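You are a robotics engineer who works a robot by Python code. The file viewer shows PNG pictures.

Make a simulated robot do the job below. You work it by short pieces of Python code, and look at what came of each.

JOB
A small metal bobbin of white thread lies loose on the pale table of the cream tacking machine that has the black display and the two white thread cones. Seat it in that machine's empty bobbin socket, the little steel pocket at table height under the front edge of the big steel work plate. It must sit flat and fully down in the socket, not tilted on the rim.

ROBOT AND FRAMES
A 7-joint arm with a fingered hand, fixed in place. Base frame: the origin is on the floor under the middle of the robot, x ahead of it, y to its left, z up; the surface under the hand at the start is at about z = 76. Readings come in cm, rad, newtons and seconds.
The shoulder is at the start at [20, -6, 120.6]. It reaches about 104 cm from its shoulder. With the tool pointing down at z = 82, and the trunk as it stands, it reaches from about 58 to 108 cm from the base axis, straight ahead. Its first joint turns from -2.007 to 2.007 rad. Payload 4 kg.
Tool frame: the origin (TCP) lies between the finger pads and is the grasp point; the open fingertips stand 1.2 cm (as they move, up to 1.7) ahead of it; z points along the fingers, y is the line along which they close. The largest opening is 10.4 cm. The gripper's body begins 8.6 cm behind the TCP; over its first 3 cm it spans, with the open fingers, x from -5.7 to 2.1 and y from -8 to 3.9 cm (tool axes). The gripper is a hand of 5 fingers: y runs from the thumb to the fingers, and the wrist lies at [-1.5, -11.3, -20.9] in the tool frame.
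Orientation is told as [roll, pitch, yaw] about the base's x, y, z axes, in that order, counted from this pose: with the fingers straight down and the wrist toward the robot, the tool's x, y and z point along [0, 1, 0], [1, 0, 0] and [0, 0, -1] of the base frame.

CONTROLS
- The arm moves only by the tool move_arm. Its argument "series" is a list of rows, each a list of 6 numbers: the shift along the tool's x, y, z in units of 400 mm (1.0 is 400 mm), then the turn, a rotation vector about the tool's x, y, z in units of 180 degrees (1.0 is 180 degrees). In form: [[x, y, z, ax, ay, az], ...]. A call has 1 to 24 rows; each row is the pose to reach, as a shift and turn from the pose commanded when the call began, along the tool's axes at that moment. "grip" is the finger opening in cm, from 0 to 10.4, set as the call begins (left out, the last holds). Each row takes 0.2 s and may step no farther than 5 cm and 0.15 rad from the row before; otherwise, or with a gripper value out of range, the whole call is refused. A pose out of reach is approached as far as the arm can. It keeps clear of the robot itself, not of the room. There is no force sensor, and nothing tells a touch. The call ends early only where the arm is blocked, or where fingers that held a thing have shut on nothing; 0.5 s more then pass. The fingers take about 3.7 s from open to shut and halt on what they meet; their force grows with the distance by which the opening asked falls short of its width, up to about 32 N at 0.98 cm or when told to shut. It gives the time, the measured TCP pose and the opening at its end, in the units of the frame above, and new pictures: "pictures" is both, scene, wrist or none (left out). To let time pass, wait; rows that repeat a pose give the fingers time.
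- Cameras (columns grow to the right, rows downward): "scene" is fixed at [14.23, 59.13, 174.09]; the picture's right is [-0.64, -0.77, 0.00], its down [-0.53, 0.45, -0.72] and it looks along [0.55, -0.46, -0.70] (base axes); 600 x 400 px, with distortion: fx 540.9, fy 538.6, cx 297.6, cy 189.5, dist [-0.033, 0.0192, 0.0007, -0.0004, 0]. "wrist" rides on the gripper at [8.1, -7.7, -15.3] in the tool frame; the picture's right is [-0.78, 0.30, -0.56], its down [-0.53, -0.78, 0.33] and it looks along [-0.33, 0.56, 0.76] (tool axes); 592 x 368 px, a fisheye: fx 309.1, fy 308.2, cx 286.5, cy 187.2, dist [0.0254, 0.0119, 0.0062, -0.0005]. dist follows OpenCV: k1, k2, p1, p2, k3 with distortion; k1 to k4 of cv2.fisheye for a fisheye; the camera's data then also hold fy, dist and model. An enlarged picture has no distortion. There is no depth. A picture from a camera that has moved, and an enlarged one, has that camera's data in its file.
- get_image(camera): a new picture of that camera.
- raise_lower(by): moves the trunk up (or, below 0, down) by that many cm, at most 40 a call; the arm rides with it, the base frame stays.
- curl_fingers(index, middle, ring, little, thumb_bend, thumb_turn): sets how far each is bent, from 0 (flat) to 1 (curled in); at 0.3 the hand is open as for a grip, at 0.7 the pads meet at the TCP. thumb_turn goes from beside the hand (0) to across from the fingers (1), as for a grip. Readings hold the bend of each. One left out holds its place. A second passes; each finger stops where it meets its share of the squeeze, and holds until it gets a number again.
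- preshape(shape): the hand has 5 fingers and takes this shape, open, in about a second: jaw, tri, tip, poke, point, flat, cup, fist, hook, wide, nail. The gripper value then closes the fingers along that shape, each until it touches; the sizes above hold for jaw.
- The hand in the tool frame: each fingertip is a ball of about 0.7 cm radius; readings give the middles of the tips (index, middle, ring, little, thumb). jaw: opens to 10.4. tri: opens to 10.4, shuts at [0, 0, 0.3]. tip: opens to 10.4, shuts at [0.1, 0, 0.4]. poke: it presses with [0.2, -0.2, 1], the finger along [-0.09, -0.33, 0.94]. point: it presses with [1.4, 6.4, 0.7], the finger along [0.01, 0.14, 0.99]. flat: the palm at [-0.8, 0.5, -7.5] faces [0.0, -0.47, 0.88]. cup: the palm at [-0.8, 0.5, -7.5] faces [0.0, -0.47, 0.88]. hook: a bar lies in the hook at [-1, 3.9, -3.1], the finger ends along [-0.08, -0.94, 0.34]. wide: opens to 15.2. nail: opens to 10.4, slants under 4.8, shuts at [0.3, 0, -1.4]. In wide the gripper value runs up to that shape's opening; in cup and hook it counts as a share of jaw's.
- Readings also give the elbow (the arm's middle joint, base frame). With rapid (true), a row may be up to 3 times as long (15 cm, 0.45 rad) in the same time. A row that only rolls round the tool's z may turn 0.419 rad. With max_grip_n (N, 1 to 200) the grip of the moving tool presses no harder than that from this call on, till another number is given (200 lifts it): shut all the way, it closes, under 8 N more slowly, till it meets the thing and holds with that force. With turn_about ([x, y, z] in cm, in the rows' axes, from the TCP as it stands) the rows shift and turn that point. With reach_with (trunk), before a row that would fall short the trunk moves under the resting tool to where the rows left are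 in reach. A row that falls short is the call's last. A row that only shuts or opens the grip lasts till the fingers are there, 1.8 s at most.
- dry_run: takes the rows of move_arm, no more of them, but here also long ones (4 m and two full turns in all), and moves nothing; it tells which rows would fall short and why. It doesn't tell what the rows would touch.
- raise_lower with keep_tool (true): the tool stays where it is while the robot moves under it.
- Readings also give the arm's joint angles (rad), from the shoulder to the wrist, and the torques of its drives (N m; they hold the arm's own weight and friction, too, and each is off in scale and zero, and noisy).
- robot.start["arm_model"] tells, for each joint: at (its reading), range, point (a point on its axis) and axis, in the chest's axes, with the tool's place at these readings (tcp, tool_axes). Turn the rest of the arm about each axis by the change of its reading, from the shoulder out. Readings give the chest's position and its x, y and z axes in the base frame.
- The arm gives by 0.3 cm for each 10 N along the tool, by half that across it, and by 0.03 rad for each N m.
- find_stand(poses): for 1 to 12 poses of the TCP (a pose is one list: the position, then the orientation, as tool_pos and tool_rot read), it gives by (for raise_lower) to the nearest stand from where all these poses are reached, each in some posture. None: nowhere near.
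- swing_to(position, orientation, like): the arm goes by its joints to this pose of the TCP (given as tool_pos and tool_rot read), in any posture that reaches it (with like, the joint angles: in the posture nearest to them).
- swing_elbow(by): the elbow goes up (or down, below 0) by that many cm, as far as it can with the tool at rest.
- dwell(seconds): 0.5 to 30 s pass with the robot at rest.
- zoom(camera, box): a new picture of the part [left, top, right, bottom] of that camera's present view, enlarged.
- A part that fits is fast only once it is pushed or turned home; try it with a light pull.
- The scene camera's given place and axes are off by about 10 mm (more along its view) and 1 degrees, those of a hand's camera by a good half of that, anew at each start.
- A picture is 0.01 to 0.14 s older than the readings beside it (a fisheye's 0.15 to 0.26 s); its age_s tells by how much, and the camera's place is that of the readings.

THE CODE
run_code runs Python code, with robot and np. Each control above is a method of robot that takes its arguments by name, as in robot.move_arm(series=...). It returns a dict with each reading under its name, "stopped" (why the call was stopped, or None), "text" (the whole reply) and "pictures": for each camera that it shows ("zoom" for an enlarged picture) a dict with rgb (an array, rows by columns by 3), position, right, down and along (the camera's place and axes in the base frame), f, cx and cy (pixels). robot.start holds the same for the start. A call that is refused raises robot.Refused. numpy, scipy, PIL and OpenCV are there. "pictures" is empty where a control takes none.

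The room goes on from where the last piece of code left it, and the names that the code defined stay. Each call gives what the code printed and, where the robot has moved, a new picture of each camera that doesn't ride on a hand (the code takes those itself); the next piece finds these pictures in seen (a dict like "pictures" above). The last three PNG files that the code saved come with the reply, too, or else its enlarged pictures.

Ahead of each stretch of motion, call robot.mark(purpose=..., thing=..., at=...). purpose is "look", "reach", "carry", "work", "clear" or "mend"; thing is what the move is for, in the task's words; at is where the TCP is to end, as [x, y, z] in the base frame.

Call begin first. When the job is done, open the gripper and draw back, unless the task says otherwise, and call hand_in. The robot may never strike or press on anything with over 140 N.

Request:
begin()

```text
The code runs in /workdir/runs/start0.
time: 0.0
tool_pos: [71.48, -17.78, 109.49]
tool_rot: [-0.001, 0.0, 0.001]
finger_gap: 10.36
shape: jaw
bend: [0.3, 0.3, 0.3, 0.3, 0.3, 0.97]
fingertips: [[0.66, 5.83, 0.32], [-1.19, 5.95, 0.4], [-2.78, 5.87, 0.06], [-4.31, 5.72, -1.95], [0.0, -5.91, 0.14]]
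joint angles: [0.67, 0.361, 0.408, 2.208, -1.258, -0.059, 0.944]
joint torques: [-0.38, -22.54, -0.25, -3.71, -0.06, -0.52, 0.14]
elbow: [35.76, -16.4, 158.68]
trunk travel left (down, up): [-74.1, 16.9]
chest position: [20.13, -0.09, 120.55]
chest axes: [[1.0, 0.0, -0.0008], [0.0, 1.0, 0.0005], [0.0008, -0.0005, 1.0]]
at 0 s; pictures: scene
```

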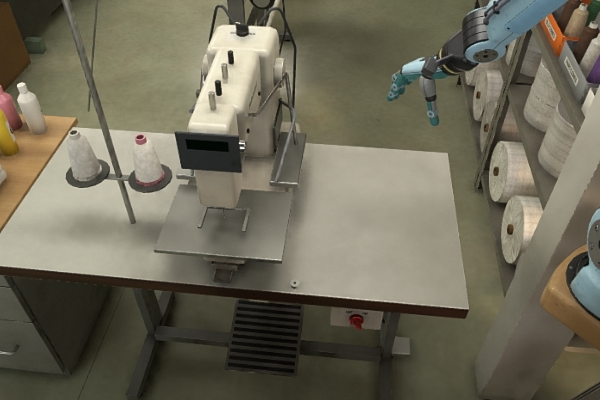

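```python
from PIL import Image
import json
def save(p,name,scale=1):
    im=Image.fromarray(p['rgb'])
    if scale!=1: im=im.resize((int(im.width*scale),int(im.height*scale)),Image.LANCZOS)
    im.save(name)
def info(p): return {k:(np.round(v,4).tolist() if isinstance(v,(list,np.ndarray)) else v) for k,v in p.items() if k!='rgb'}
print(robot.start.keys())
print(robot.start['arm_model'])
print(info(robot.start['pictures']['scene']))
z1=robot.zoom(camera='scene',box=[190,230,320,316])['pictures']['zoom']; print(info(z1), z1['rgb'].shape)
save(z1,'z1.png')
w0=robot.get_image(camera='wrist')['pictures']['wrist']; print(info(w0)); save(w0,'w0.png',2)
z2=robot.zoom(camera='scene',box=[195,250,255,290])['pictures']['zoom']; save(z2,'z2.png'); print(info(z2))
```

```text
dict_keys(['stopped', 'text', 'time', 'tool_pos', 'tool_rot', 'finger_gap', 'shape', 'bend', 'fingertips', 'joint angles', 'joint torques', 'elbow', 'trunk travel left (down, up)', 'chest position', 'chest axes', 'pictures', 'arm_model'])
{'at': [0.66986, 0.36093, 0.40823, 2.20854, -1.25751, -0.05882, 0.94457], 'range': [[-1.95477, 1.95477], [-0.31416, 2.70526], [-2.56563, 2.56563], [0.03491, 2.56563], [-2.86234, 2.86234], [-2.00713, 2.00713], [-3.00197, 3.00197]], 'point': [[-0.09, -5.94, -9.94], [-0.1, -5.94, 0.06], [3.42, -8.72, 11.96], [15.29, -16.11, 38.44], [25.29, -17.92, 30.86], [39.98, -19.16, 9.97], [44.21, -19.16, 4.39]], 'axis': [[0.0008, -0.0005, -1.0], [0.6209, 0.7839, 0.0001], [0.276, -0.2188, 0.9359], [0.2787, 0.9501, 0.1399], [0.5748, -0.0483, -0.8169], [-0.6461, 0.5858, -0.4892], [0.6033, -0.0007, -0.7975]], 'slides': [False, False, False, False, False, False, False], 'tcp': [51.37, -17.67, -10.93], 'tool_axes': [[0.0002, 1.0, -0.0007], [1.0, -0.0002, 0.0018], [0.0018, -0.0007, -1.0]]}
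{'position': [14.23, 59.13, 174.09], 'right': [-0.643, -0.7659, 0.0], 'down': [-0.5331, 0.4475, -0.718], 'along': [0.5499, -0.4616, -0.6961], 'f': 540.9, 'cx': 297.6, 'cy': 189.5, 'fy': 538.6, 'dist': [-0.033, 0.0192, 0.0007, -0.0004, 0.0], 'model': 'radial', 'age_s': 0.11}
{'position': [14.23, 59.13, 174.09], 'right': [-0.643, -0.7659, 0.0], 'down': [-0.5331, 0.4475, -0.718], 'along': [0.5499, -0.4616, -0.6961], 'f': 2471.4, 'cx': 495.0, 'cy': -185.9, 'age_s': 0.11} (396, 600, 3)
{'position': [63.95, -9.61, 124.59], 'right': [0.2953, -0.7762, 0.557], 'down': [-0.7772, -0.5342, -0.3325], 'along': [0.5556, -0.3348, -0.7611], 'f': 309.1, 'cx': 286.5, 'cy': 187.2, 'fy': 308.2, 'dist': [0.0254, 0.0119, 0.0062, -0.0005], 'model': 'fisheye', 'age_s': 0.227}
{'position': [14.23, 59.13, 174.09], 'right': [-0.643, -0.7659, 0.0], 'down': [-0.5331, 0.4475, -0.718], 'along': [0.5499, -0.4616, -0.6961], 'f': 5308.7, 'cx': 1013.3, 'cy': -596.3, 'age_s': 0.11}
at 0 s; pictures: z1.png, w0.png, z2.png
```

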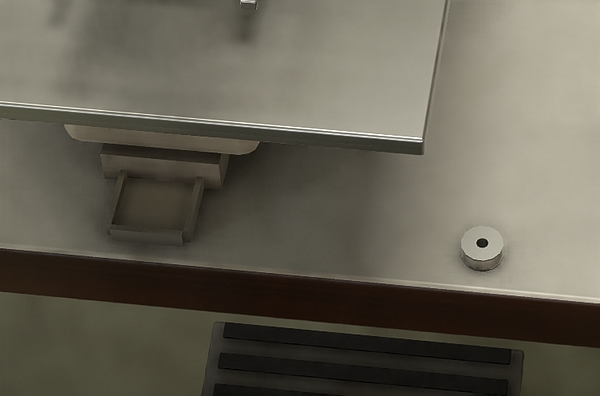

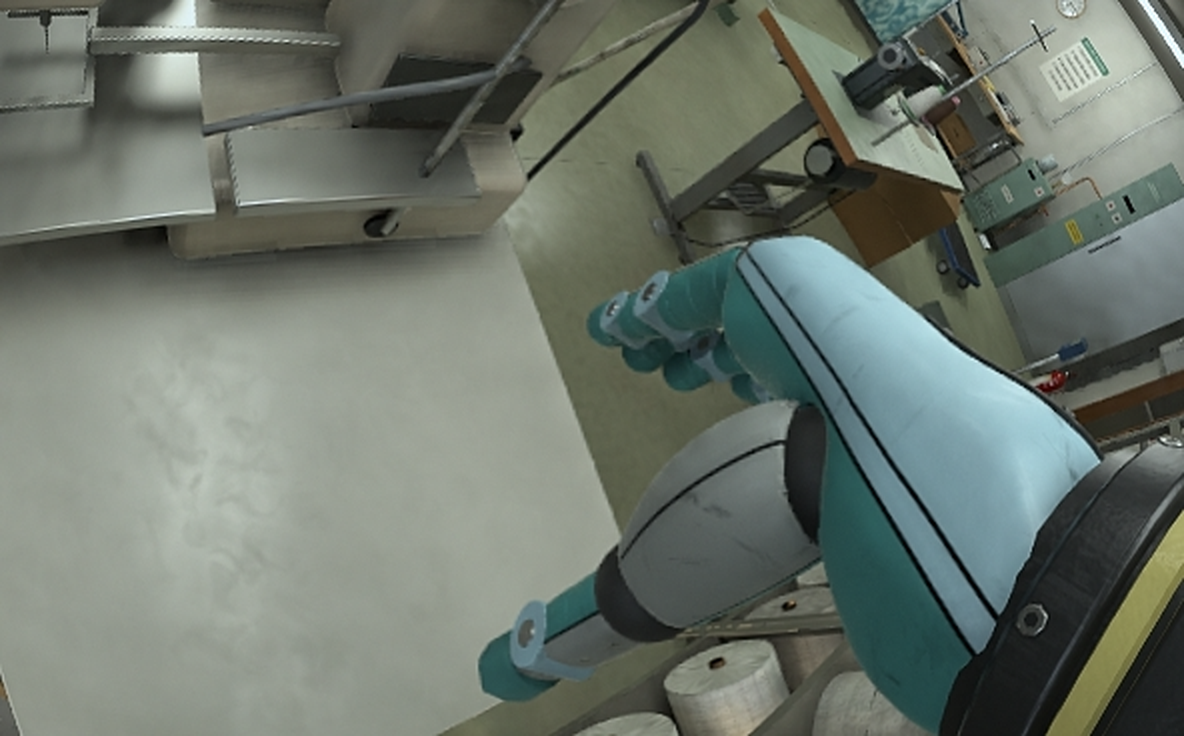

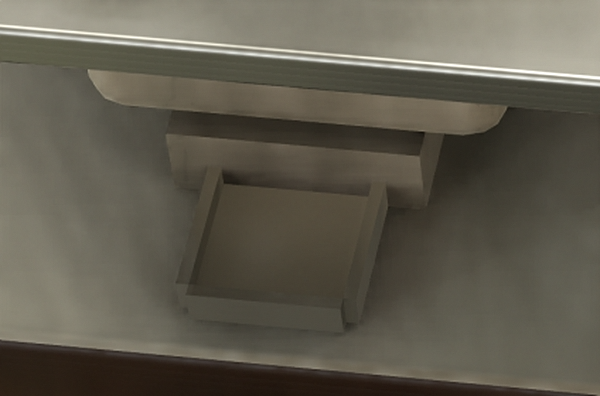

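```python
import cv2
def ray(p,u,v):
    f=p['f']; fy=p.get('fy',f)
    K=np.array([[f,0,p['cx']],[0,fy,p['cy']],[0,0,1.]])
    pt=np.array([[[u,v]]],float)
    if p.get('model')=='fisheye': n=cv2.fisheye.undistortPoints(pt,K,np.array(p['dist'],float))[0,0]
    elif p.get('model')=='radial': n=cv2.undistortPoints(pt,K,np.array(p['dist'],float))[0,0]
    else: n=np.array([(u-p['cx'])/f,(v-p['cy'])/fy])
    d=n[0]*np.array(p['right'])+n[1]*np.array(p['down'])+np.array(p['along'])
    return np.array(p['position'],float), d/np.linalg.norm(d)
def hit(p,u,v,z):
    o,d=ray(p,u,v); return o+d*(z-o[2])/d[2]
def proj(p,P):
    P=np.atleast_2d(np.array(P,float))-np.array(p['position'])
    c=np.stack([P@np.array(p['right']),P@np.array(p['down']),P@np.array(p['along'])],1)
    f=p['f']; fy=p.get('fy',f)
    K=np.array([[f,0,p['cx']],[0,fy,p['cy']],[0,0,1.]])
    if p.get('model')=='fisheye': return cv2.fisheye.projectPoints(c[None],np.zeros(3),np.zeros(3),K,np.array(p['dist'],float))[0][0]
    return cv2.projectPoints(c,np.zeros(3),np.zeros(3),K,np.array(p.get('dist',[0,0,0,0,0]),float))[0][:,0]
np.set_printoptions(precision=3,suppress=True)
print('bobbin top',hit(z1,482,243,77.1), hit(z1,461,243,77.1),hit(z1,503,243,77.1))
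for n,(u,v) in dict(fl=(187,319),fr=(343,333)).items(): print(n,hit(z2,u,v,76))
for n,(u,v) in dict(a=(0,250),b=(599,299)).items(): print('edge',n,hit(z1,u,v,76))
s=robot.start['pictures']['scene']
for uv in [(468,309),(448,153),(305,144),(0,267)]: print(uv,hit(s,*uv,76))
z3=robot.zoom(camera='scene',box=[280,274,310,294])['pictures']['zoom']; save(z3,'z3.png')
z4=robot.zoom(camera='scene',box=[120,110,360,310])['pictures']['zoom']; save(z4,'z4.png',2)
a=z2['rgb'].astype(float); Image.fromarray(np.clip((a-20)*2.2,0,255).astype(np.uint8)).resize((1200,792),Image.LANCZOS).save('z2b.png')
```

```text
bobbin top [68.683 14.233 77.1  ] [69.328 15.002 77.1  ] [68.037 13.464 77.1  ]
fl [80.996 27.398 76.   ]
fr [78.419 24.926 76.   ]
edge a [83.935 31.796 76.   ]
edge b [63.247 11.545 76.   ]
(468, 309) [ 40.314 -10.117  76.   ]
(448, 153) [ 75.884 -47.809  76.   ]
(305, 144) [104.715 -19.584  76.   ]
(0, 267) [115.897  62.558  76.   ]
at 0 s; pictures: z3.png, z4.png, z2b.png
```

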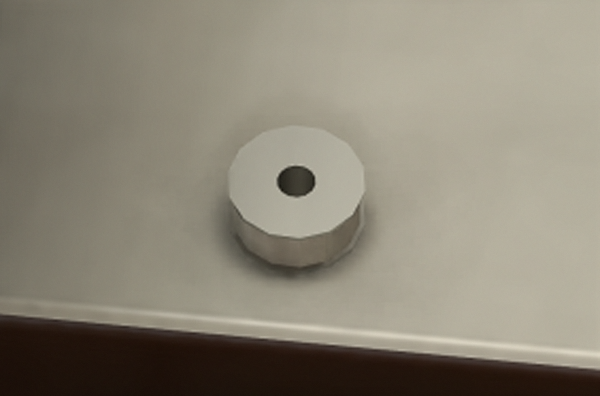

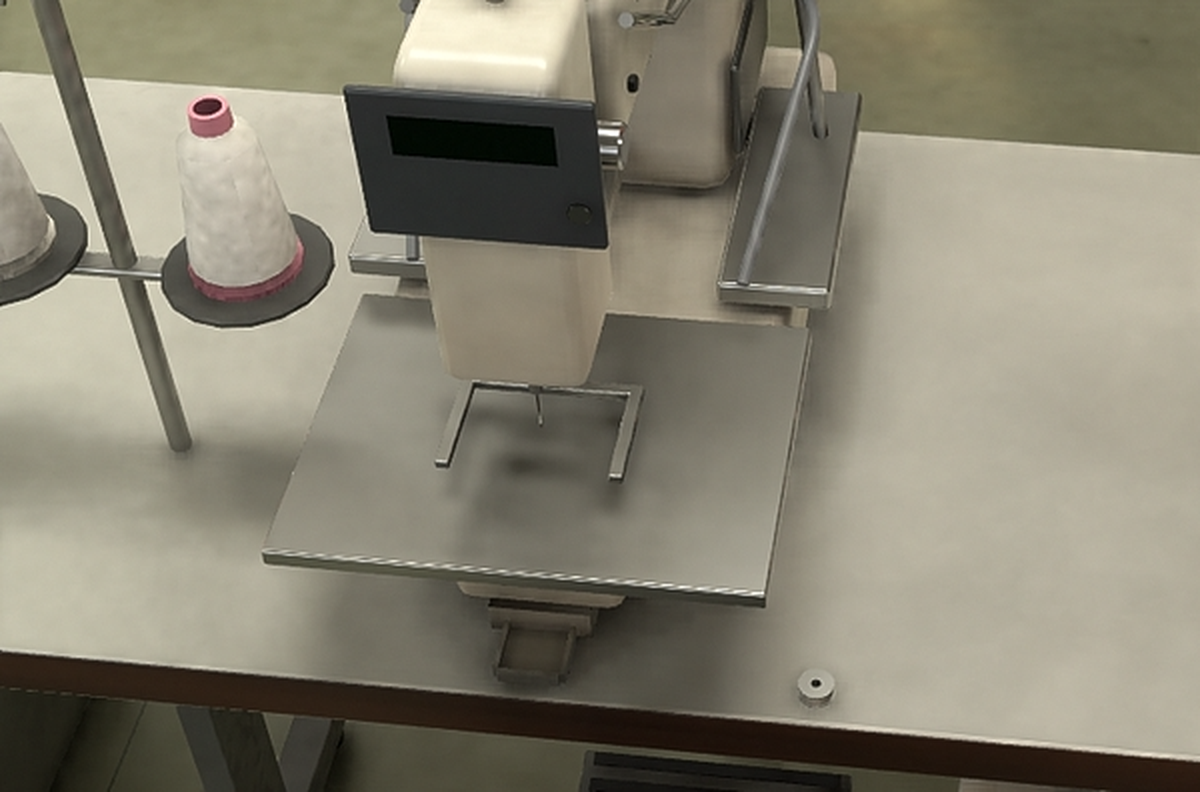

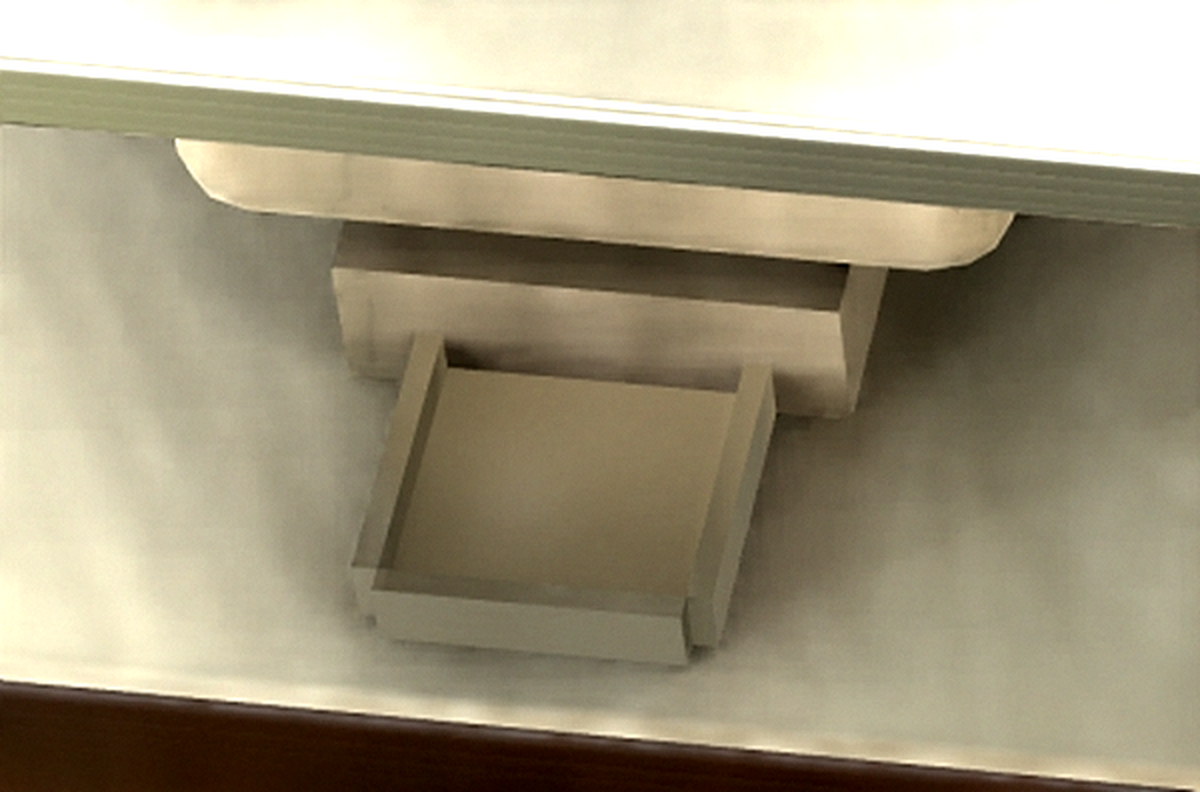

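```python
def tri(obs):
    A=np.zeros((3,3));b=np.zeros(3);R=[]
    for p,u,v in obs:
        o,d=ray(p,u,v);M=np.eye(3)-np.outer(d,d);A+=M;b+=M@o;R.append((o,M))
    X=np.linalg.solve(A,b); return X,[round(float(np.linalg.norm(M@(X-o))),2) for o,M in R]
O=np.array([79.7,26.16,0]); ang=np.arctan2(62.558+10.117,115.897-40.314)
U=np.array([np.cos(ang),np.sin(ang),0]);V=np.array([np.sin(ang),-np.cos(ang),0])
def T(P): P=np.array(P)-O; return np.array([P@U,P@V,P[2]])
print(np.degrees(ang))
for n,a,b in [('plate back right',(812,328),(213,213)),('side plate FR',(830,292),(236,205)),('side plate BR',(861,93),(480,195)),('rod foot',(745,283),(205,132)),('rod foot2',(820,135),(426,175)),('clamp BR',(642,388),(93,103))]:
    X,r=tri([(z4,a[0]/2,a[1]/2),(w0,b[0]/2,b[1]/2)]);print(n,X,T(X),r)
for z in (82,84,86):
    print(z,T(hit(z4,766/2,594/2,z)),T(hit(z4,263/2,549/2,z)),T(hit(z4,812/2,328/2,z)),T(hit(z4,364/2,295/2,z)))
print('table back edge in wrist',[T(hit(w0,u/2,v/2,76)) for u,v in [(510,232),(615,525)]], T(hit(s,448,153,76)),T(hit(s,305,144,76)))
print('table front edge in wrist',[T(hit(w0,u/2,v/2,76)) for u,v in [(2,672),(21,733)]], T(hit(s,468,309,76)))
print('table right edge in wrist',[T(hit(w0,u/2,v/2,76)) for u,v in [(445,733),(500,703)]])
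for n,(u,v),z in [('front wall bottom L',(378,640),76),('front wall bottom R',(688,665),76),('block bottom R',(850,416),76),('block bottom L',(353,376),76),('right wall bottom front',(720,646),76),('right wall bottom back',(776,412),76)]:
    print(n,T(hit(z2,u/2,v/2,z)))
for z in (76.8,77,77.2,77.4,78,78.5):
    print(z,'fw top R',T(hit(z2,682/2,616/2,z)),'L',T(hit(z2,372/2,590/2,z)),'block top R',T(hit(z2,838/2,311/2,z)))
```

```text
43.87631854928007
plate back right [84.282  2.486 86.844] [-13.105  20.241  86.844] [1.15, 1.15]
side plate FR [84.451  1.007 88.883] [-14.009  21.424  88.883] [1.24, 1.24]
side plate BR [ 96.352 -11.952  90.222] [-14.412  39.014  90.222] [1.26, 1.26]
rod foot [86.478  5.541 90.879] [-9.405 19.561 90.879] [1.16, 1.16]
rod foot2 [95.565 -7.802 89.398] [-12.104  35.477  89.398] [1.27, 1.27]
clamp BR [84.916 14.117 88.875] [-4.587 12.297 88.875] [0.97, 0.97]
82 [-13.244   3.039  82.   ] [15.148  3.204 82.   ] [-13.431  24.014  82.   ] [14.934 23.959 82.   ]
84 [-13.485   1.472  84.   ] [14.29   1.633 84.   ] [-13.668  21.991  84.   ] [14.081 21.937 84.   ]
86 [-13.726  -0.096  86.   ] [13.433  0.061 86.   ] [-13.905  19.968  86.   ] [13.228 19.915 86.   ]
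table back edge in wrist [array([-8.492, 53.128, 76.   ]), array([-41.336,  53.547,  76.   ])] [-54.019  50.675  76.   ] [-13.674  50.312  76.   ]
table front edge in wrist [array([-37.624,   0.1  ,  76.   ]), array([-41.886,   0.126,  76.   ])] [-53.534  -1.149  76.   ]
table right edge in wrist [array([-52.27 ,  29.995,  76.   ]), array([-51.993,  35.503,  76.   ])]
front wall bottom L [ 1.742 -0.017 76.   ]
front wall bottom R [-1.798  0.017 76.   ]
block bottom R [-2.964  3.64  76.   ]
block bottom L [ 2.834  3.595 76.   ]
right wall bottom front [-2.106  0.312 76.   ]
right wall bottom back [-2.109  3.606 76.   ]
76.8 fw top R [-1.784  0.104 76.8  ] L [ 1.745  0.085 76.8  ] block top R [-2.723  4.509 76.8  ]
77 fw top R [-1.831 -0.039 77.   ] L [ 1.691 -0.058 77.   ] block top R [-2.768  4.358 77.   ]
77.2 fw top R [-1.877 -0.181 77.2  ] L [ 1.637 -0.2   77.2  ] block top R [-2.812  4.206 77.2  ]
77.4 fw top R [-1.923 -0.323 77.4  ] L [ 1.584 -0.342 77.4  ] block top R [-2.857  4.055 77.4  ]
78 fw top R [-2.063 -0.75  78.   ] L [ 1.423 -0.769 78.   ] block top R [-2.99   3.601 78.   ]
78.5 fw top R [-2.179 -1.106 78.5  ] L [ 1.289 -1.125 78.5  ] block top R [-3.101  3.222 78.5  ]
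at 0 s; pictures: none, as the robot has not moved
```

```python
from scipy.spatial.transform import Rotation as Ro, Slerp
from scipy.optimize import least_squares
R0=np.array([[0,1,0],[1,0,0],[0,0,-1.]]).T
def Rof(rpy): return Ro.from_euler('xyz',rpy).as_matrix()@R0
def rpyof(R): return Ro.from_matrix(R@R0.T).as_euler('xyz')
def Rt(yaw,tilt,pitch=0): return Rof([np.radians(tilt),np.radians(pitch),np.radians(yaw)])
def B(u,v,z): return O+u*U+v*V+np.array([0,0,z])
print(Rt(-115,50))
am=robot.start['arm_model']
def fk(q,chest=np.array(robot.start['chest position'])):
    R=np.eye(3);t=np.zeros(3);pts=[]
    for i in range(7):
        p=np.array(am['point'][i]);a=np.array(am['axis'][i]);a=a/np.linalg.norm(a)
        pts.append(R@p+t+chest)
        Ri=Ro.from_rotvec(a*(q[i]-am['at'][i])).as_matrix()
        t=t+R@(p-Ri@p);R=R@Ri
    return R@np.array(am['tcp'])+t+chest,R@np.array(am['tool_axes']).T,np.array(pts)
def rows_for(P0,Rc,poses):
    return [list(map(float,np.r_[Rc.T@(np.array(P)-P0)/40,Ro.from_matrix(Rc.T@R).as_rotvec()/np.pi])) for P,R in poses]
Ps=np.array(robot.start['tool_pos']);Rs=Rof(robot.start['tool_rot'])
for yaw in (-105,-115,-125,-135):
  for tilt in (45,55):
    R=Rt(yaw,tilt)
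    poses=[(B(-20,-5,88),R),(B(-16.2,1,77),R),(B(-14,-3,80),R),(B(0,-3,80),R),(B(0,2,78),R),(B(2,4,78),R)]
    r=robot.dry_run(series=rows_for(Ps,Rs,poses)); print(yaw,tilt,r['text'])
print(info(z3))
```

```text
[[ 0.583 -0.423  0.694]
 [-0.272 -0.906 -0.324]
 [ 0.766  0.    -0.643]]
-105 45 every row is in reach
fingertips at the last pose, as now bent (base frame): [[83.1, 19.0, 78.3], [82.0, 19.2, 77.0], [80.6, 19.5, 76.1], [78.3, 20.4, 76.4], [85.7, 30.4, 77.9]]
-105 55 every row is in reach
fingertips at the last pose, as now bent (base frame): [[83.1, 19.0, 78.4], [82.2, 19.1, 76.9], [80.9, 19.4, 75.8], [78.7, 20.3, 75.6], [85.7, 30.4, 78.0]]
-115 45 every row is in reach
fingertips at the last pose, as now bent (base frame): [[82.1, 19.2, 78.3], [81.1, 19.6, 77.0], [79.7, 20.2, 76.1], [77.6, 21.4, 76.4], [86.7, 30.0, 77.9]]
-115 55 every row is in reach
fingertips at the last pose, as now bent (base frame): [[82.1, 19.2, 78.4], [81.3, 19.5, 76.9], [80.1, 20.1, 75.8], [78.0, 21.3, 75.6], [86.7, 30.0, 78.0]]
-125 45 would fall short: row 6 (row 6: the arm is stretched; short by 0.6 cm and 0.0 rad; the last pose is in reach with the trunk moved by -5.0 cm; with reach_with the robot looks for a place from which the rows are in reach)
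fingertips at the last pose, as now bent (base frame): [[81.2, 19.6, 78.3], [80.2, 20.2, 77.0], [79.0, 21.0, 76.1], [77.2, 22.6, 76.4], [87.5, 29.5, 77.9]]
-125 55 would fall short: row 6 (row 6: the arm is stretched; short by 1.5 cm and 0.0 rad; the last pose is in reach with the trunk moved by -5.0 cm; with reach_with the robot looks for a place from which the rows are in reach)
fingertips at the last pose, as now bent (base frame): [[81.2, 19.6, 78.4], [80.4, 20.1, 76.9], [79.3, 20.8, 75.8], [77.5, 22.4, 75.6], [87.5, 29.5, 78.0]]
-135 45 would fall short: row 4, 5, 6 (row 4: the arm is stretched; short by 0.6 cm and 0.0 rad; the last pose is in reach with the trunk moved by -10.0 cm; with reach_with the robot looks for a place from which the rows are in reach)
fingertips at the last pose, as now bent (base frame): [[80.4, 20.2, 78.3], [79.5, 20.9, 77.0], [78.5, 22.0, 76.1], [76.9, 23.8, 76.4], [88.3, 28.8, 77.9]]
-135 55 would fall short: row 4, 5, 6 (row 4: the arm is stretched; short by 1.7 cm and 0.0 rad; the last pose is in reach with the trunk moved by -10.0 cm; with reach_with the robot looks for a place from which the rows are in reach)
fingertips at the last pose, as now bent (base frame): [[80.3, 20.2, 78.4], [79.6, 20.8, 76.9], [78.7, 21.7, 75.8], [77.2, 23.5, 75.6], [88.3, 28.8, 78.0]]
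{'position': [14.23, 59.13, 174.09], 'right': [-0.643, -0.7659, 0.0], 'down': [-0.5331, 0.4475, -0.718], 'along': [0.5499, -0.4616, -0.6961], 'f': 7980.2, 'cx': 337.6, 'cy': -1203.3, 'age_s': 0.11}
at 0 s; pictures: scene
```

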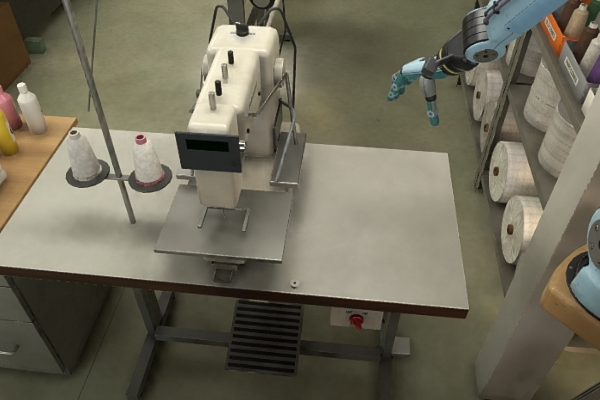

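```python
from PIL import ImageDraw
def tipsW(r):
    return np.array(r['tool_pos'])+np.array(r['fingertips'])@Rof(r['tool_rot']).T
def overlay(p,pts,name,scale=2,rad=0.7,gain=1,lines=[]):
    im=Image.fromarray(np.clip(p['rgb'].astype(float)*gain,0,255).astype(np.uint8));im=im.resize((im.width*scale,im.height*scale),Image.LANCZOS);d=ImageDraw.Draw(im)
    for P in pts:
        u,v=(proj(p,P)[0]+0.5)*scale; r=rad*p['f']/np.linalg.norm(P-np.array(p['position']))*scale
        d.ellipse([u-r,v-r,u+r,v+r],outline='red')
    for L in lines:
        uv=(proj(p,L)+0.5)*scale; d.line([tuple(x) for x in uv],fill='lime')
    im.save(name)
zh0=robot.zoom(camera='scene',box=[375,35,525,135])['pictures']['zoom']
overlay(zh0,tipsW(robot.start),'a.png')
overlay(w0,tipsW(robot.start),'b.png')
wz0=robot.zoom(camera='wrist',box=[0,20,170,135])['pictures']['zoom'];save(wz0,'c.png',2);print(info(wz0))
wz0b=robot.zoom(camera='wrist',box=[150,20,320,135])['pictures']['zoom']
print(tipsW(robot.start))
```

```text
{'position': [63.95, -9.61, 124.59], 'right': [0.2953, -0.7762, 0.557], 'down': [-0.7772, -0.5342, -0.3325], 'along': [0.5556, -0.3348, -0.7611], 'f': 576.3, 'cx': 821.0, 'cy': 587.6, 'age_s': 0.227}
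[[ 77.309 -17.114 109.169]
 [ 77.431 -18.964 109.091]
 [ 77.353 -20.554 109.433]
 [ 77.204 -22.082 111.444]
 [ 65.57  -17.786 109.35 ]]
at 0 s; pictures: a.png, b.png, c.png
```

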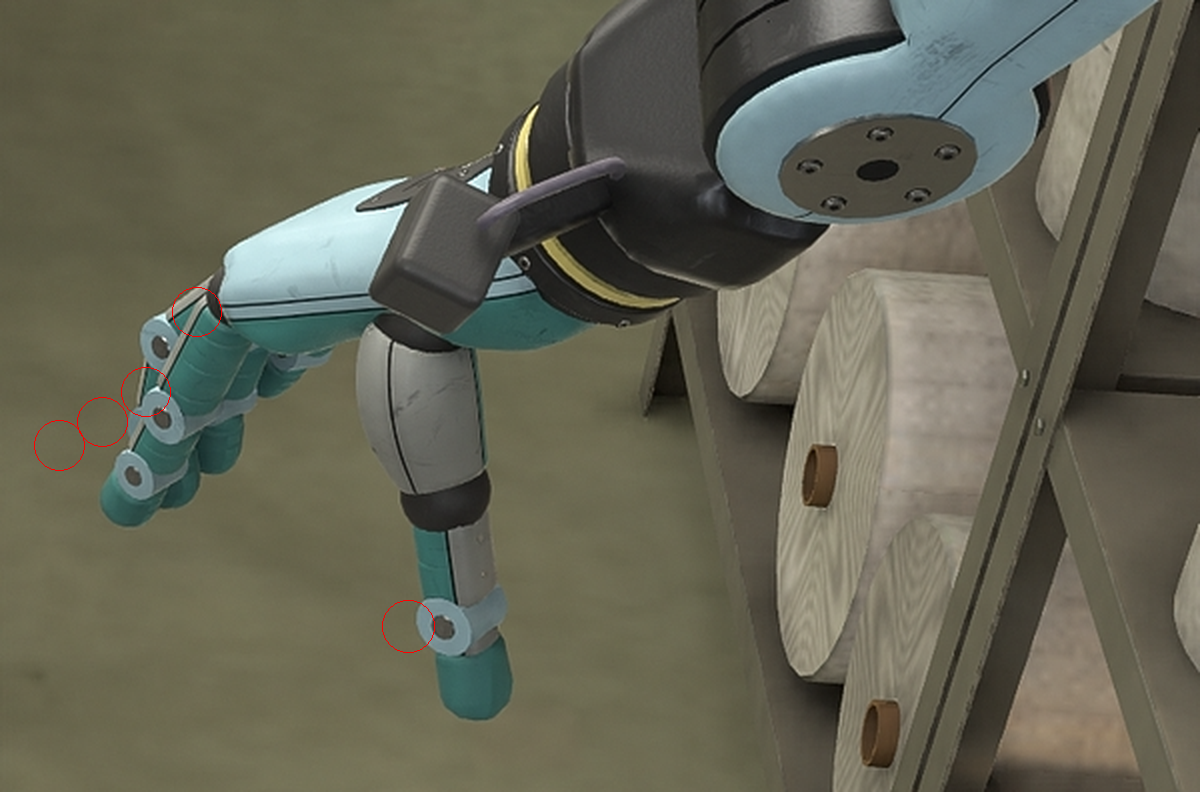

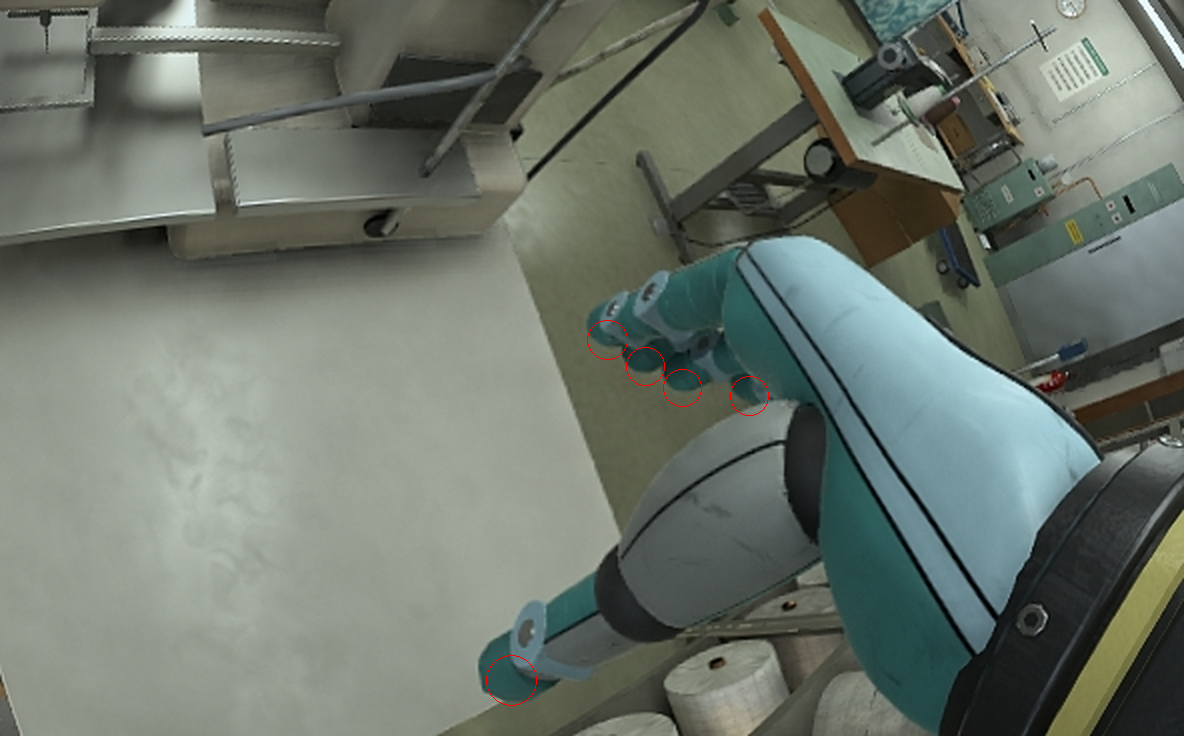

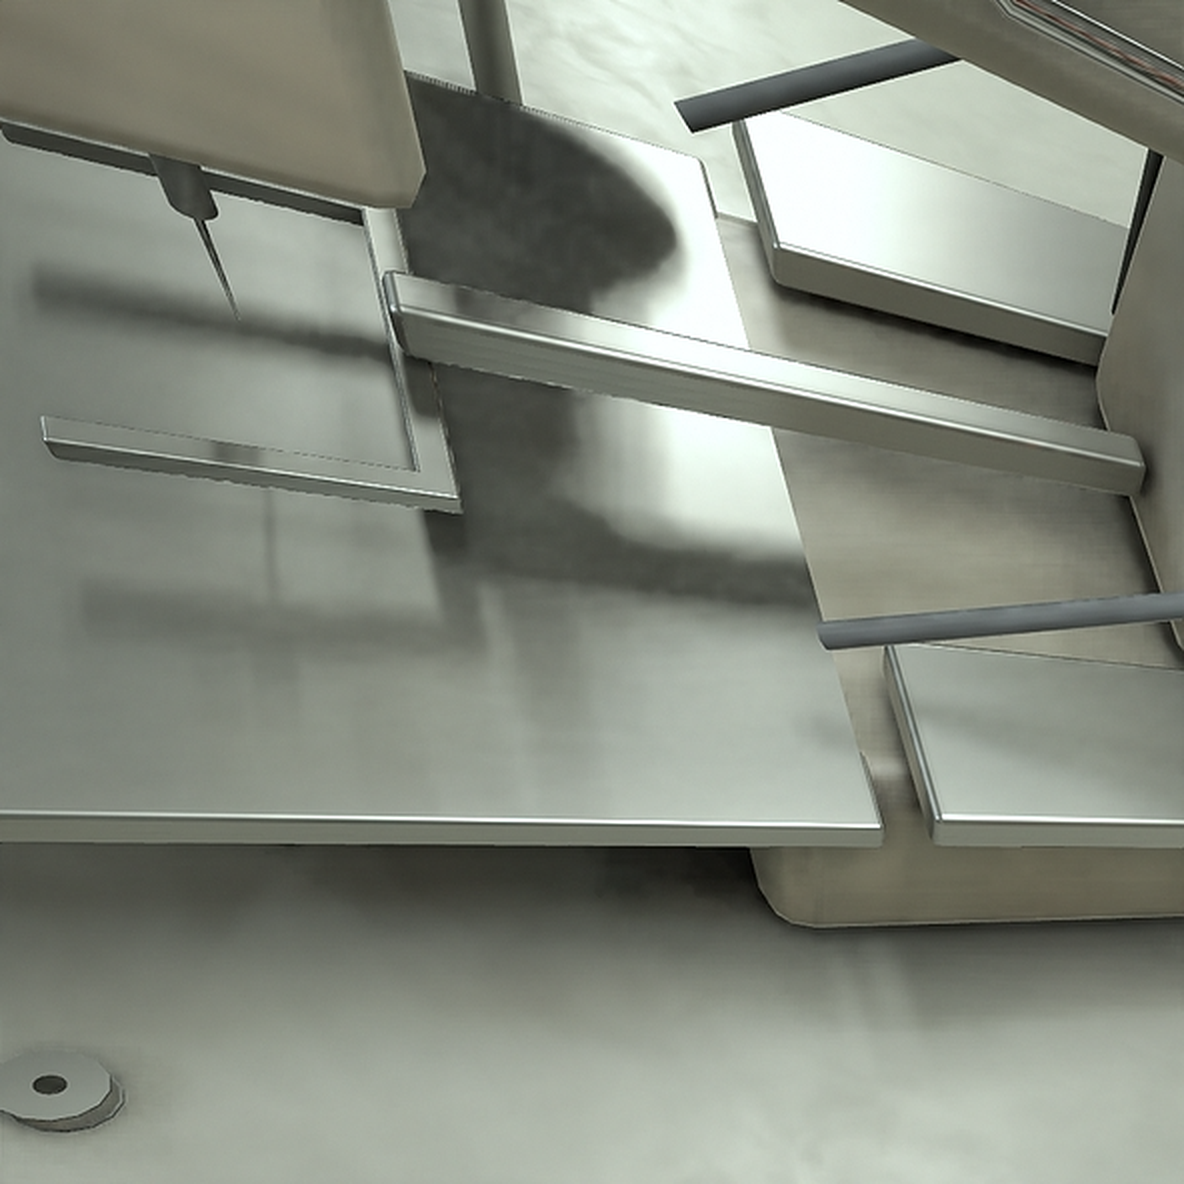

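```python
def corr(p,c):
    A=np.array([p['right'],p['down'],p['along']],float).T
    A2=A@Ro.from_rotvec(c[3:]).as_matrix()
    q=dict(p);q['position']=np.array(p['position'])+A@c[:3];q['right'],q['down'],q['along']=A2.T
    return q
def is_scene(p): return p['position'][2]>170
CAL=np.zeros(12)
def C(p,cal=None):
    cal=CAL if cal is None else cal
    return corr(p,cal[:6] if is_scene(p) else cal[6:12])
OBS=[];KN=[]
def add(n,p,u,v,sc=2,sig=1.0): OBS.append((n,p,(u+0.5)/sc-0.5,(v+0.5)/sc-0.5,sig))
def addk(P,p,u,v,sc=2,sig=2.5): KN.append((np.array(P),p,(u+0.5)/sc-0.5,(v+0.5)/sc-0.5,sig))
add('bob',z3,296,181,1,3);add('bob',wz0,49.5,1084)
for n,a,b in [('plBR',(812,328),(882,824)),('plBL',(364,295),(700,157)),('clFR',(622,476),(45,443)),('clBR',(643,388),(458,496)),('needle',(542,427),(240,320)),('spFR',(829,291),(936,819)),('spFL',(719,285),(888,646)),('lpFL',(349,257),(735,120))]:
    add(n,z4,*a);add(n,wz0,*b)
add('spBR',z4,861,93);add('spBR',w0,480,195)
t0=tipsW(robot.start)
for i,a,b in [(0,(125,500),(606,326)),(1,(175,484),(642,353)),(2,(217,449),(682,372)),(4,(475,685),(510,668))]:
    addk(t0[i],zh0,*a,sig=3);addk(t0[i],w0,*b,sig=2.5)
ZP={'bob':(76.85,0.4)}
def solve():
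    global CAL,PT
    names=sorted({o[0] for o in OBS})
    X0=[tri([(C(p),u,v) for n,p,u,v,sg in OBS if n==m])[0] for m in names]
    def res(x):
        cal=x[:12];X=dict(zip(names,x[12:].reshape(-1,3)));r=[]
        cache={}
        def cc(p):
            if id(p) not in cache: cache[id(p)]=C(p,cal)
            return cache[id(p)]
        for n,p,u,v,sg in OBS: r+=list((proj(cc(p),X[n])[0]-[u,v])/sg)
        for P,p,u,v,sg in KN: r+=list((proj(cc(p),P)[0]-[u,v])/sg)
        r+=list(cal/np.array([1,1,1.5,.015,.015,.015,.5,.5,.6,.009,.009,.009]))
        for n,(z,sg) in ZP.items(): r.append((X[n][2]-z)/sg)
        return np.array(r)
    so=least_squares(res,np.r_[CAL,np.ravel(X0)],x_scale='jac')
    CAL=so.x[:12];PT=dict(zip(names,so.x[12:].reshape(-1,3)))
    sd=np.sqrt(np.diag(np.linalg.inv(so.jac.T@so.jac)))
    print('cal',CAL,'\nsd',sd[:12],'cost',so.cost)
    for i,n in enumerate(names): print(n,PT[n],T(PT[n]),sd[12+3*i:15+3*i],[np.round(so.fun[2*k:2*k+2],1).tolist() for k,o in enumerate(OBS) if o[0]==n])
    print('known',np.round(so.fun[2*len(OBS):2*len(OBS)+2*len(KN)],1))
solve()
zp=PT['plBR'][2]
print('plate FR',T(hit(C(z4),766/2,594/2,zp)),'FL',T(hit(C(z4),263/2,549/2,zp)))
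for n,(u,v),z in [('front wall bottom L',(378,640),76),('front wall bottom R',(688,665),76),('block bottom R',(850,416),76),('block bottom L',(353,376),76)]:
    print(n,T(hit(C(z2),u/2,v/2,z)))
print([T(hit(C(s),*uv,76)) for uv in [(468,309),(448,153),(305,144),(0,267)]])
print('table back edge in wrist',[T(hit(C(w0),u/2,v/2,76)) for u,v in [(510,232),(615,525),(2,672),(21,733),(445,733)]])
```

```text
cal [-0.474 -0.175 -0.802  0.008 -0.011 -0.018 -0.01   0.462  0.15  -0.002
  0.004  0.005] 
sd [0.804 0.738 0.912 0.006 0.007 0.007 0.156 0.172 0.246 0.007 0.007 0.007] cost 11.359059529043657
bob [70.519 14.518 77.061] [-14.687   2.028  77.061] [0.325 0.366 0.338] [[-0.1, -0.0], [0.0, 0.2]]
clBR [86.413 14.559 88.303] [-3.201 13.015 88.303] [0.331 0.326 0.318] [[-0.5, -0.7], [-0.2, 0.4]]
clFR [81.405 19.381 88.342] [-3.469  6.068 88.342] [0.328 0.359 0.313] [[0.3, 0.3], [0.1, -0.2]]
lpFL [107.243  21.709  87.121] [16.769 22.299 87.121] [0.517 0.4   0.441] [[1.0, 2.5], [1.0, -1.2]]
needle [87.557 20.607 87.986] [ 1.815  9.449 87.986] [0.362 0.368 0.338] [[0.0, 0.1], [0.0, -0.0]]
plBL [105.677  21.988  85.877] [15.834 21.012 85.877] [0.509 0.402 0.442] [[-0.6, -1.3], [-0.5, 0.6]]
plBR [86.058  2.571 86.137] [-11.767  21.411  86.137] [0.307 0.261 0.332] [[-0.7, -0.9], [-0.2, 0.6]]
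spBR [ 99.862 -12.699  88.091] [-12.4    41.986  88.091] [0.527 0.329 0.518] [[-0.0, -0.1], [-0.1, 0.1]]
spFL [90.992  5.674 87.706] [-6.06  22.594 87.706] [0.34  0.278 0.337] [[0.1, 0.2], [0.1, -0.1]]
spFR [86.184  1.047 88.053] [-12.732  22.596  88.053] [0.297 0.246 0.32 ] [[0.1, 0.1], [0.0, -0.0]]
known [ 0.9  0.3 -0.3 -0.3 -0.2 -0.9  0.2 -0.3  0.   0.1 -0.4  0.3  0.2  0.4
 -0.1 -0.3]
plate FR [-12.163   0.744  86.137] FL [15.266  0.241 86.137]
front wall bottom L [ 3.428  0.548 76.   ]
front wall bottom R [-0.147  0.668 76.   ]
block bottom R [-1.243  4.383 76.   ]
block bottom L [ 4.615  4.197 76.   ]
[array([-52.573,   0.724,  76.   ]), array([-52.116,  53.821,  76.   ]), array([-11.061,  52.371,  76.   ]), array([53.351, -1.787, 76.   ])]
table back edge in wrist [array([-9.18 , 53.326, 76.   ]), array([-41.92,  53.5 ,  76.  ]), array([-37.866,   0.319,  76.   ]), array([-42.101,   0.318,  76.   ]), array([-52.634,  29.944,  76.   ])]
at 0 s; pictures: none, as the robot has not moved
```

```python
O=B(1.64,0.6,0); ang=np.radians(45.0)
U=np.array([np.cos(ang),np.sin(ang),0]);V=np.array([np.sin(ang),-np.cos(ang),0])
print(O,T(PT['bob']))
robot.mark(purpose='reach',thing='bobbin of white thread',at=[70.4,14.6,77.0])
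r=robot.preshape(shape='tip');print(r['text'])
zh1=robot.zoom(camera='scene',box=[375,35,525,135])['pictures']['zoom']
w1=robot.get_image(camera='wrist')['pictures']['wrist']
overlay(C(zh1),tipsW(r),'a.png');overlay(C(w1),tipsW(r),'b.png')
```

```text
[81.298 26.864  0.   ] [-16.352   1.108  77.061]
time: 0.9
tool_pos: [71.49, -17.78, 109.5]
tool_rot: [-0.001, 0.0, 0.001]
finger_gap: 10.3
shape: tip
bend: [0.31, 0.9, 0.92, 0.92, 0.3, 0.97]
fingertips: [[0.15, 5.76, 0.3], [-0.88, -0.39, -4.23], [-2.5, -0.81, -4.99], [-3.71, -0.82, -5.6], [0.0, -5.91, 0.14]]
joint angles: [0.675, 0.361, 0.415, 2.208, -1.26, -0.056, 0.948]
joint torques: [-0.77, -22.14, -0.2, -3.32, -0.15, -0.5, 0.13]
elbow: [35.38, -16.22, 158.91]
trunk travel left (down, up): [-74.1, 16.9]
chest position: [20.13, -0.09, 120.55]
chest axes: [[1.0, 0.0, -0.0008], [0.0, 1.0, 0.0005], [0.0008, -0.0005, 1.0]]
at 1 s; pictures: scene, a.png, b.png
```

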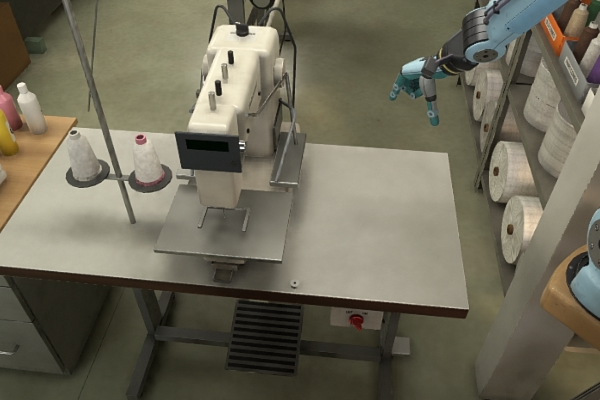

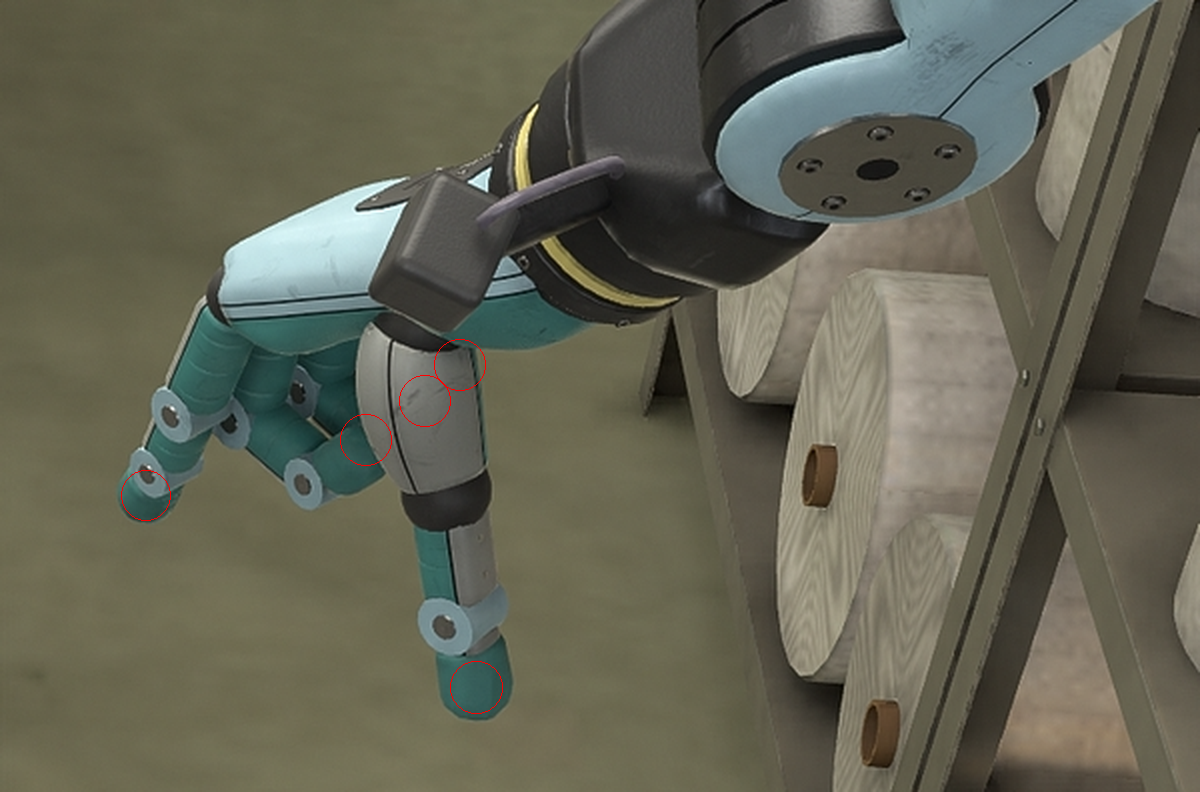

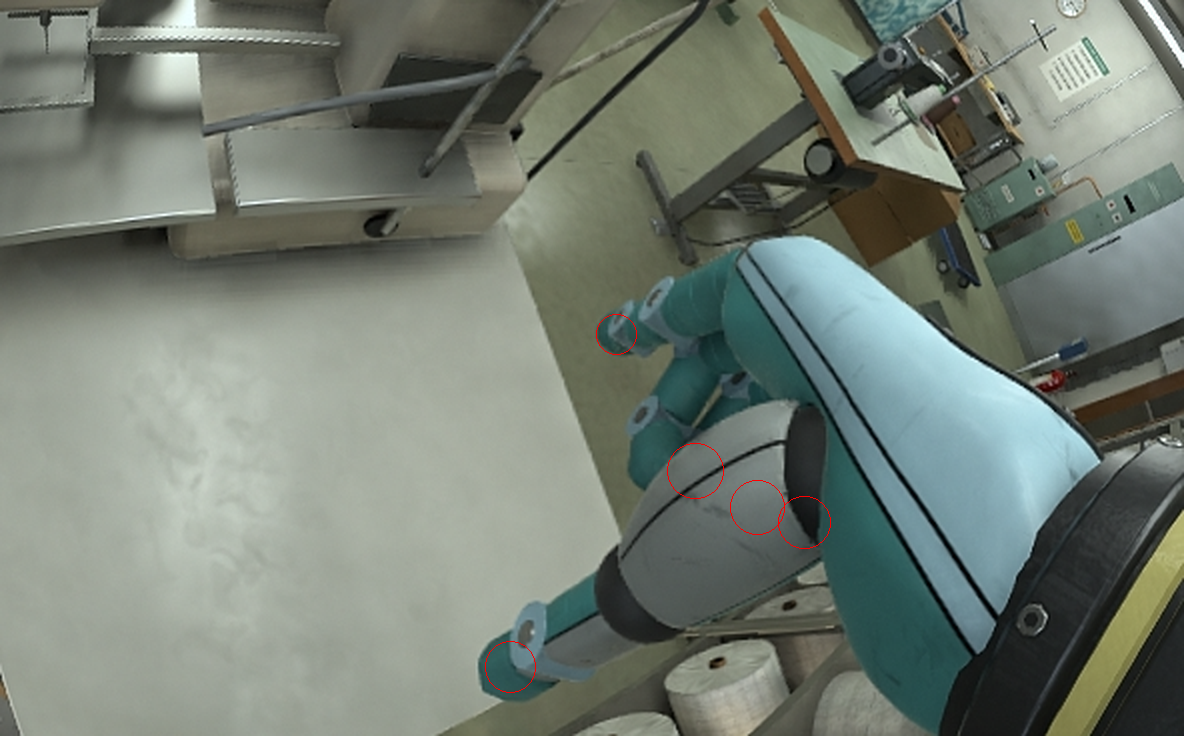

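```python
q0=np.array(r['joint angles'])
def reach_len(q3):
    q=q0.copy();q[3]=q3;_,_,p=fk(q);return np.linalg.norm(p[5]-p[1])
print([(q3,round(reach_len(q3),1)) for q3 in (0.035,0.2,0.4,0.6,0.8,1.0,1.2)])
sh=fk(q0)[2][1]
pin=np.array([0.05,0,0.4])
SP=[((1.0,2.8,-7.5),1.35),((0.6,3.8,-3.6),1.0),((0.9,0,-10),1.5),((0.9,-3,-8),1.5),((0.5,-3,-4.5),1.3),((8.1,-7.7,-15.3),3.0)]
for yaw in (-110,-115,-120,-125):
  for tilt in (40,45,50):
    R=Rt(yaw,tilt);P=B(0,1.9,77.7)-R@pin
    w=P+R@np.array([-1.5,-11.3,-20.9])
    cl=[round(np.hypot(T(P+R@np.array(c))[1],T(P+R@np.array(c))[2]-85.5)-rr,1) for c,rr in SP]
    print(yaw,tilt,round(np.linalg.norm(w-sh),1),T(w),cl)
```

```text
[(0.035, np.float64(80.1)), (0.2, np.float64(80.4)), (0.4, np.float64(80.0)), (0.6, np.float64(78.8)), (0.8, np.float64(76.8)), (1.0, np.float64(74.1)), (1.2, np.float64(70.6))]
-110 40 75.8 [  3.953 -16.36   93.02 ] [np.float64(0.1), np.float64(3.7), np.float64(2.1), np.float64(2.3), np.float64(2.9), np.float64(7.6)]
-110 45 75.8 [  3.413 -17.519  91.665] [np.float64(0.7), np.float64(3.8), np.float64(2.7), np.float64(2.9), np.float64(3.3), np.float64(8.0)]
-110 50 75.9 [  2.924 -18.567  90.204] [np.float64(1.4), np.float64(3.9), np.float64(3.3), np.float64(3.5), np.float64(3.7), np.float64(8.3)]
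-115 40 77.3 [  5.53  -15.946  93.02 ] [np.float64(0.3), np.float64(3.5), np.float64(2.3), np.float64(2.2), np.float64(2.8), np.float64(7.4)]
-115 45 77.4 [  5.092 -17.148  91.665] [np.float64(1.0), np.float64(3.7), np.float64(2.9), np.float64(2.8), np.float64(3.2), np.float64(7.7)]
-115 50 77.5 [  4.697 -18.234  90.204] [np.float64(1.7), np.float64(3.9), np.float64(3.6), np.float64(3.5), np.float64(3.6), np.float64(8.1)]
-120 40 78.8 [  7.064 -15.396  93.02 ] [np.float64(0.6), np.float64(3.5), np.float64(2.5), np.float64(2.1), np.float64(2.8), np.float64(7.2)]
-120 45 78.9 [  6.733 -16.631  91.665] [np.float64(1.3), np.float64(3.6), np.float64(3.1), np.float64(2.7), np.float64(3.2), np.float64(7.4)]
-120 50 79.1 [  6.434 -17.748  90.204] [np.float64(2.0), np.float64(3.8), np.float64(3.8), np.float64(3.4), np.float64(3.5), np.float64(7.8)]
-125 40 80.2 [  8.545 -14.715  93.02 ] [np.float64(0.9), np.float64(3.4), np.float64(2.6), np.float64(1.9), np.float64(2.7), np.float64(7.0)]
-125 45 80.4 [  8.323 -15.974  91.665] [np.float64(1.5), np.float64(3.6), np.float64(3.3), np.float64(2.6), np.float64(3.1), np.float64(7.2)]
-125 50 80.7 [  8.122 -17.112  90.204] [np.float64(2.2), np.float64(3.8), np.float64(3.9), np.float64(3.3), np.float64(3.5), np.float64(7.5)]
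at 1 s; pictures: none, as the robot has not moved
```

```python
RG=Rt(-115,48)
Pc=np.array([71.485,-17.78,109.495]);Rc=Rof([0,0,0])
def ease(n):
    t=np.arange(1,n+1)/n; return t*t*(3-2*t)
def line(P1,R1,n):
    sl=Slerp([0,1],Ro.from_matrix([Rc,R1]))
    return [(Pc+(P1-Pc)*e,sl(min(e,1)).as_matrix()) for e in ease(n)]
def go(poses,**kw):
    global Pc,Rc,last
    last=robot.move_arm(series=rows_for(Pc,Rc,poses),**kw)
    Pc,Rc=np.array(poses[-1][0]),poses[-1][1]
    print(last['text']);print('stopped',last['stopped'],'err',np.array(last['tool_pos'])-Pc,np.array(last['tool_rot'])-rpyof(Rc))
    return last
poses=line(B(-18,-4,83),RG,23)
print(robot.dry_run(series=rows_for(Pc,Rc,poses))['text'])
robot.mark(purpose='reach',thing='bobbin of white thread',at=[70.3,14.6,77.1])
r2=go(poses,grip=4.0)
w2=robot.get_image(camera='wrist')['pictures']['wrist']
overlay(C(w2),list(tipsW(r2))+[PT['bob']],'b.png')
```

```text
every row is in reach
fingertips at the last pose, as now bent (base frame): [[63.6, 11.6, 82.9], [62.6, 18.9, 85.1], [61.3, 20.0, 84.5], [60.2, 20.6, 84.0], [68.4, 22.3, 82.9]]
time: 6.5
tool_pos: [65.75, 16.91, 82.93]
tool_rot: [0.835, 0.001, -2.006]
finger_gap: 3.96
shape: tip
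bend: [0.54, 0.93, 0.95, 0.96, 0.55, 1.0]
fingertips: [[-0.04, 2.68, 0.38], [-0.87, -0.33, -4.72], [-2.51, -0.66, -5.6], [-3.57, -0.85, -6.25], [-0.08, -2.8, 0.29]]
joint angles: [-0.866, 1.211, -0.021, 1.7, 2.203, -1.112, 0.84]
joint torques: [-0.94, -37.43, -1.83, 0.71, -0.52, -1.04, 0.07]
elbow: [46.67, 25.45, 131.75]
joints allow a turn about the tool's z of: [2.618, -6.283]
trunk travel left (down, up): [-74.1, 16.9]
chest position: [20.22, 0.05, 120.48]
chest axes: [[1.0, 0.0, -0.0008], [0.0, 1.0, -0.0006], [0.0008, 0.0006, 1.0]]
stopped None err [ 0.008 -0.055 -0.07 ] [-0.003  0.001  0.001]
at 7 s; pictures: scene, b.png
```

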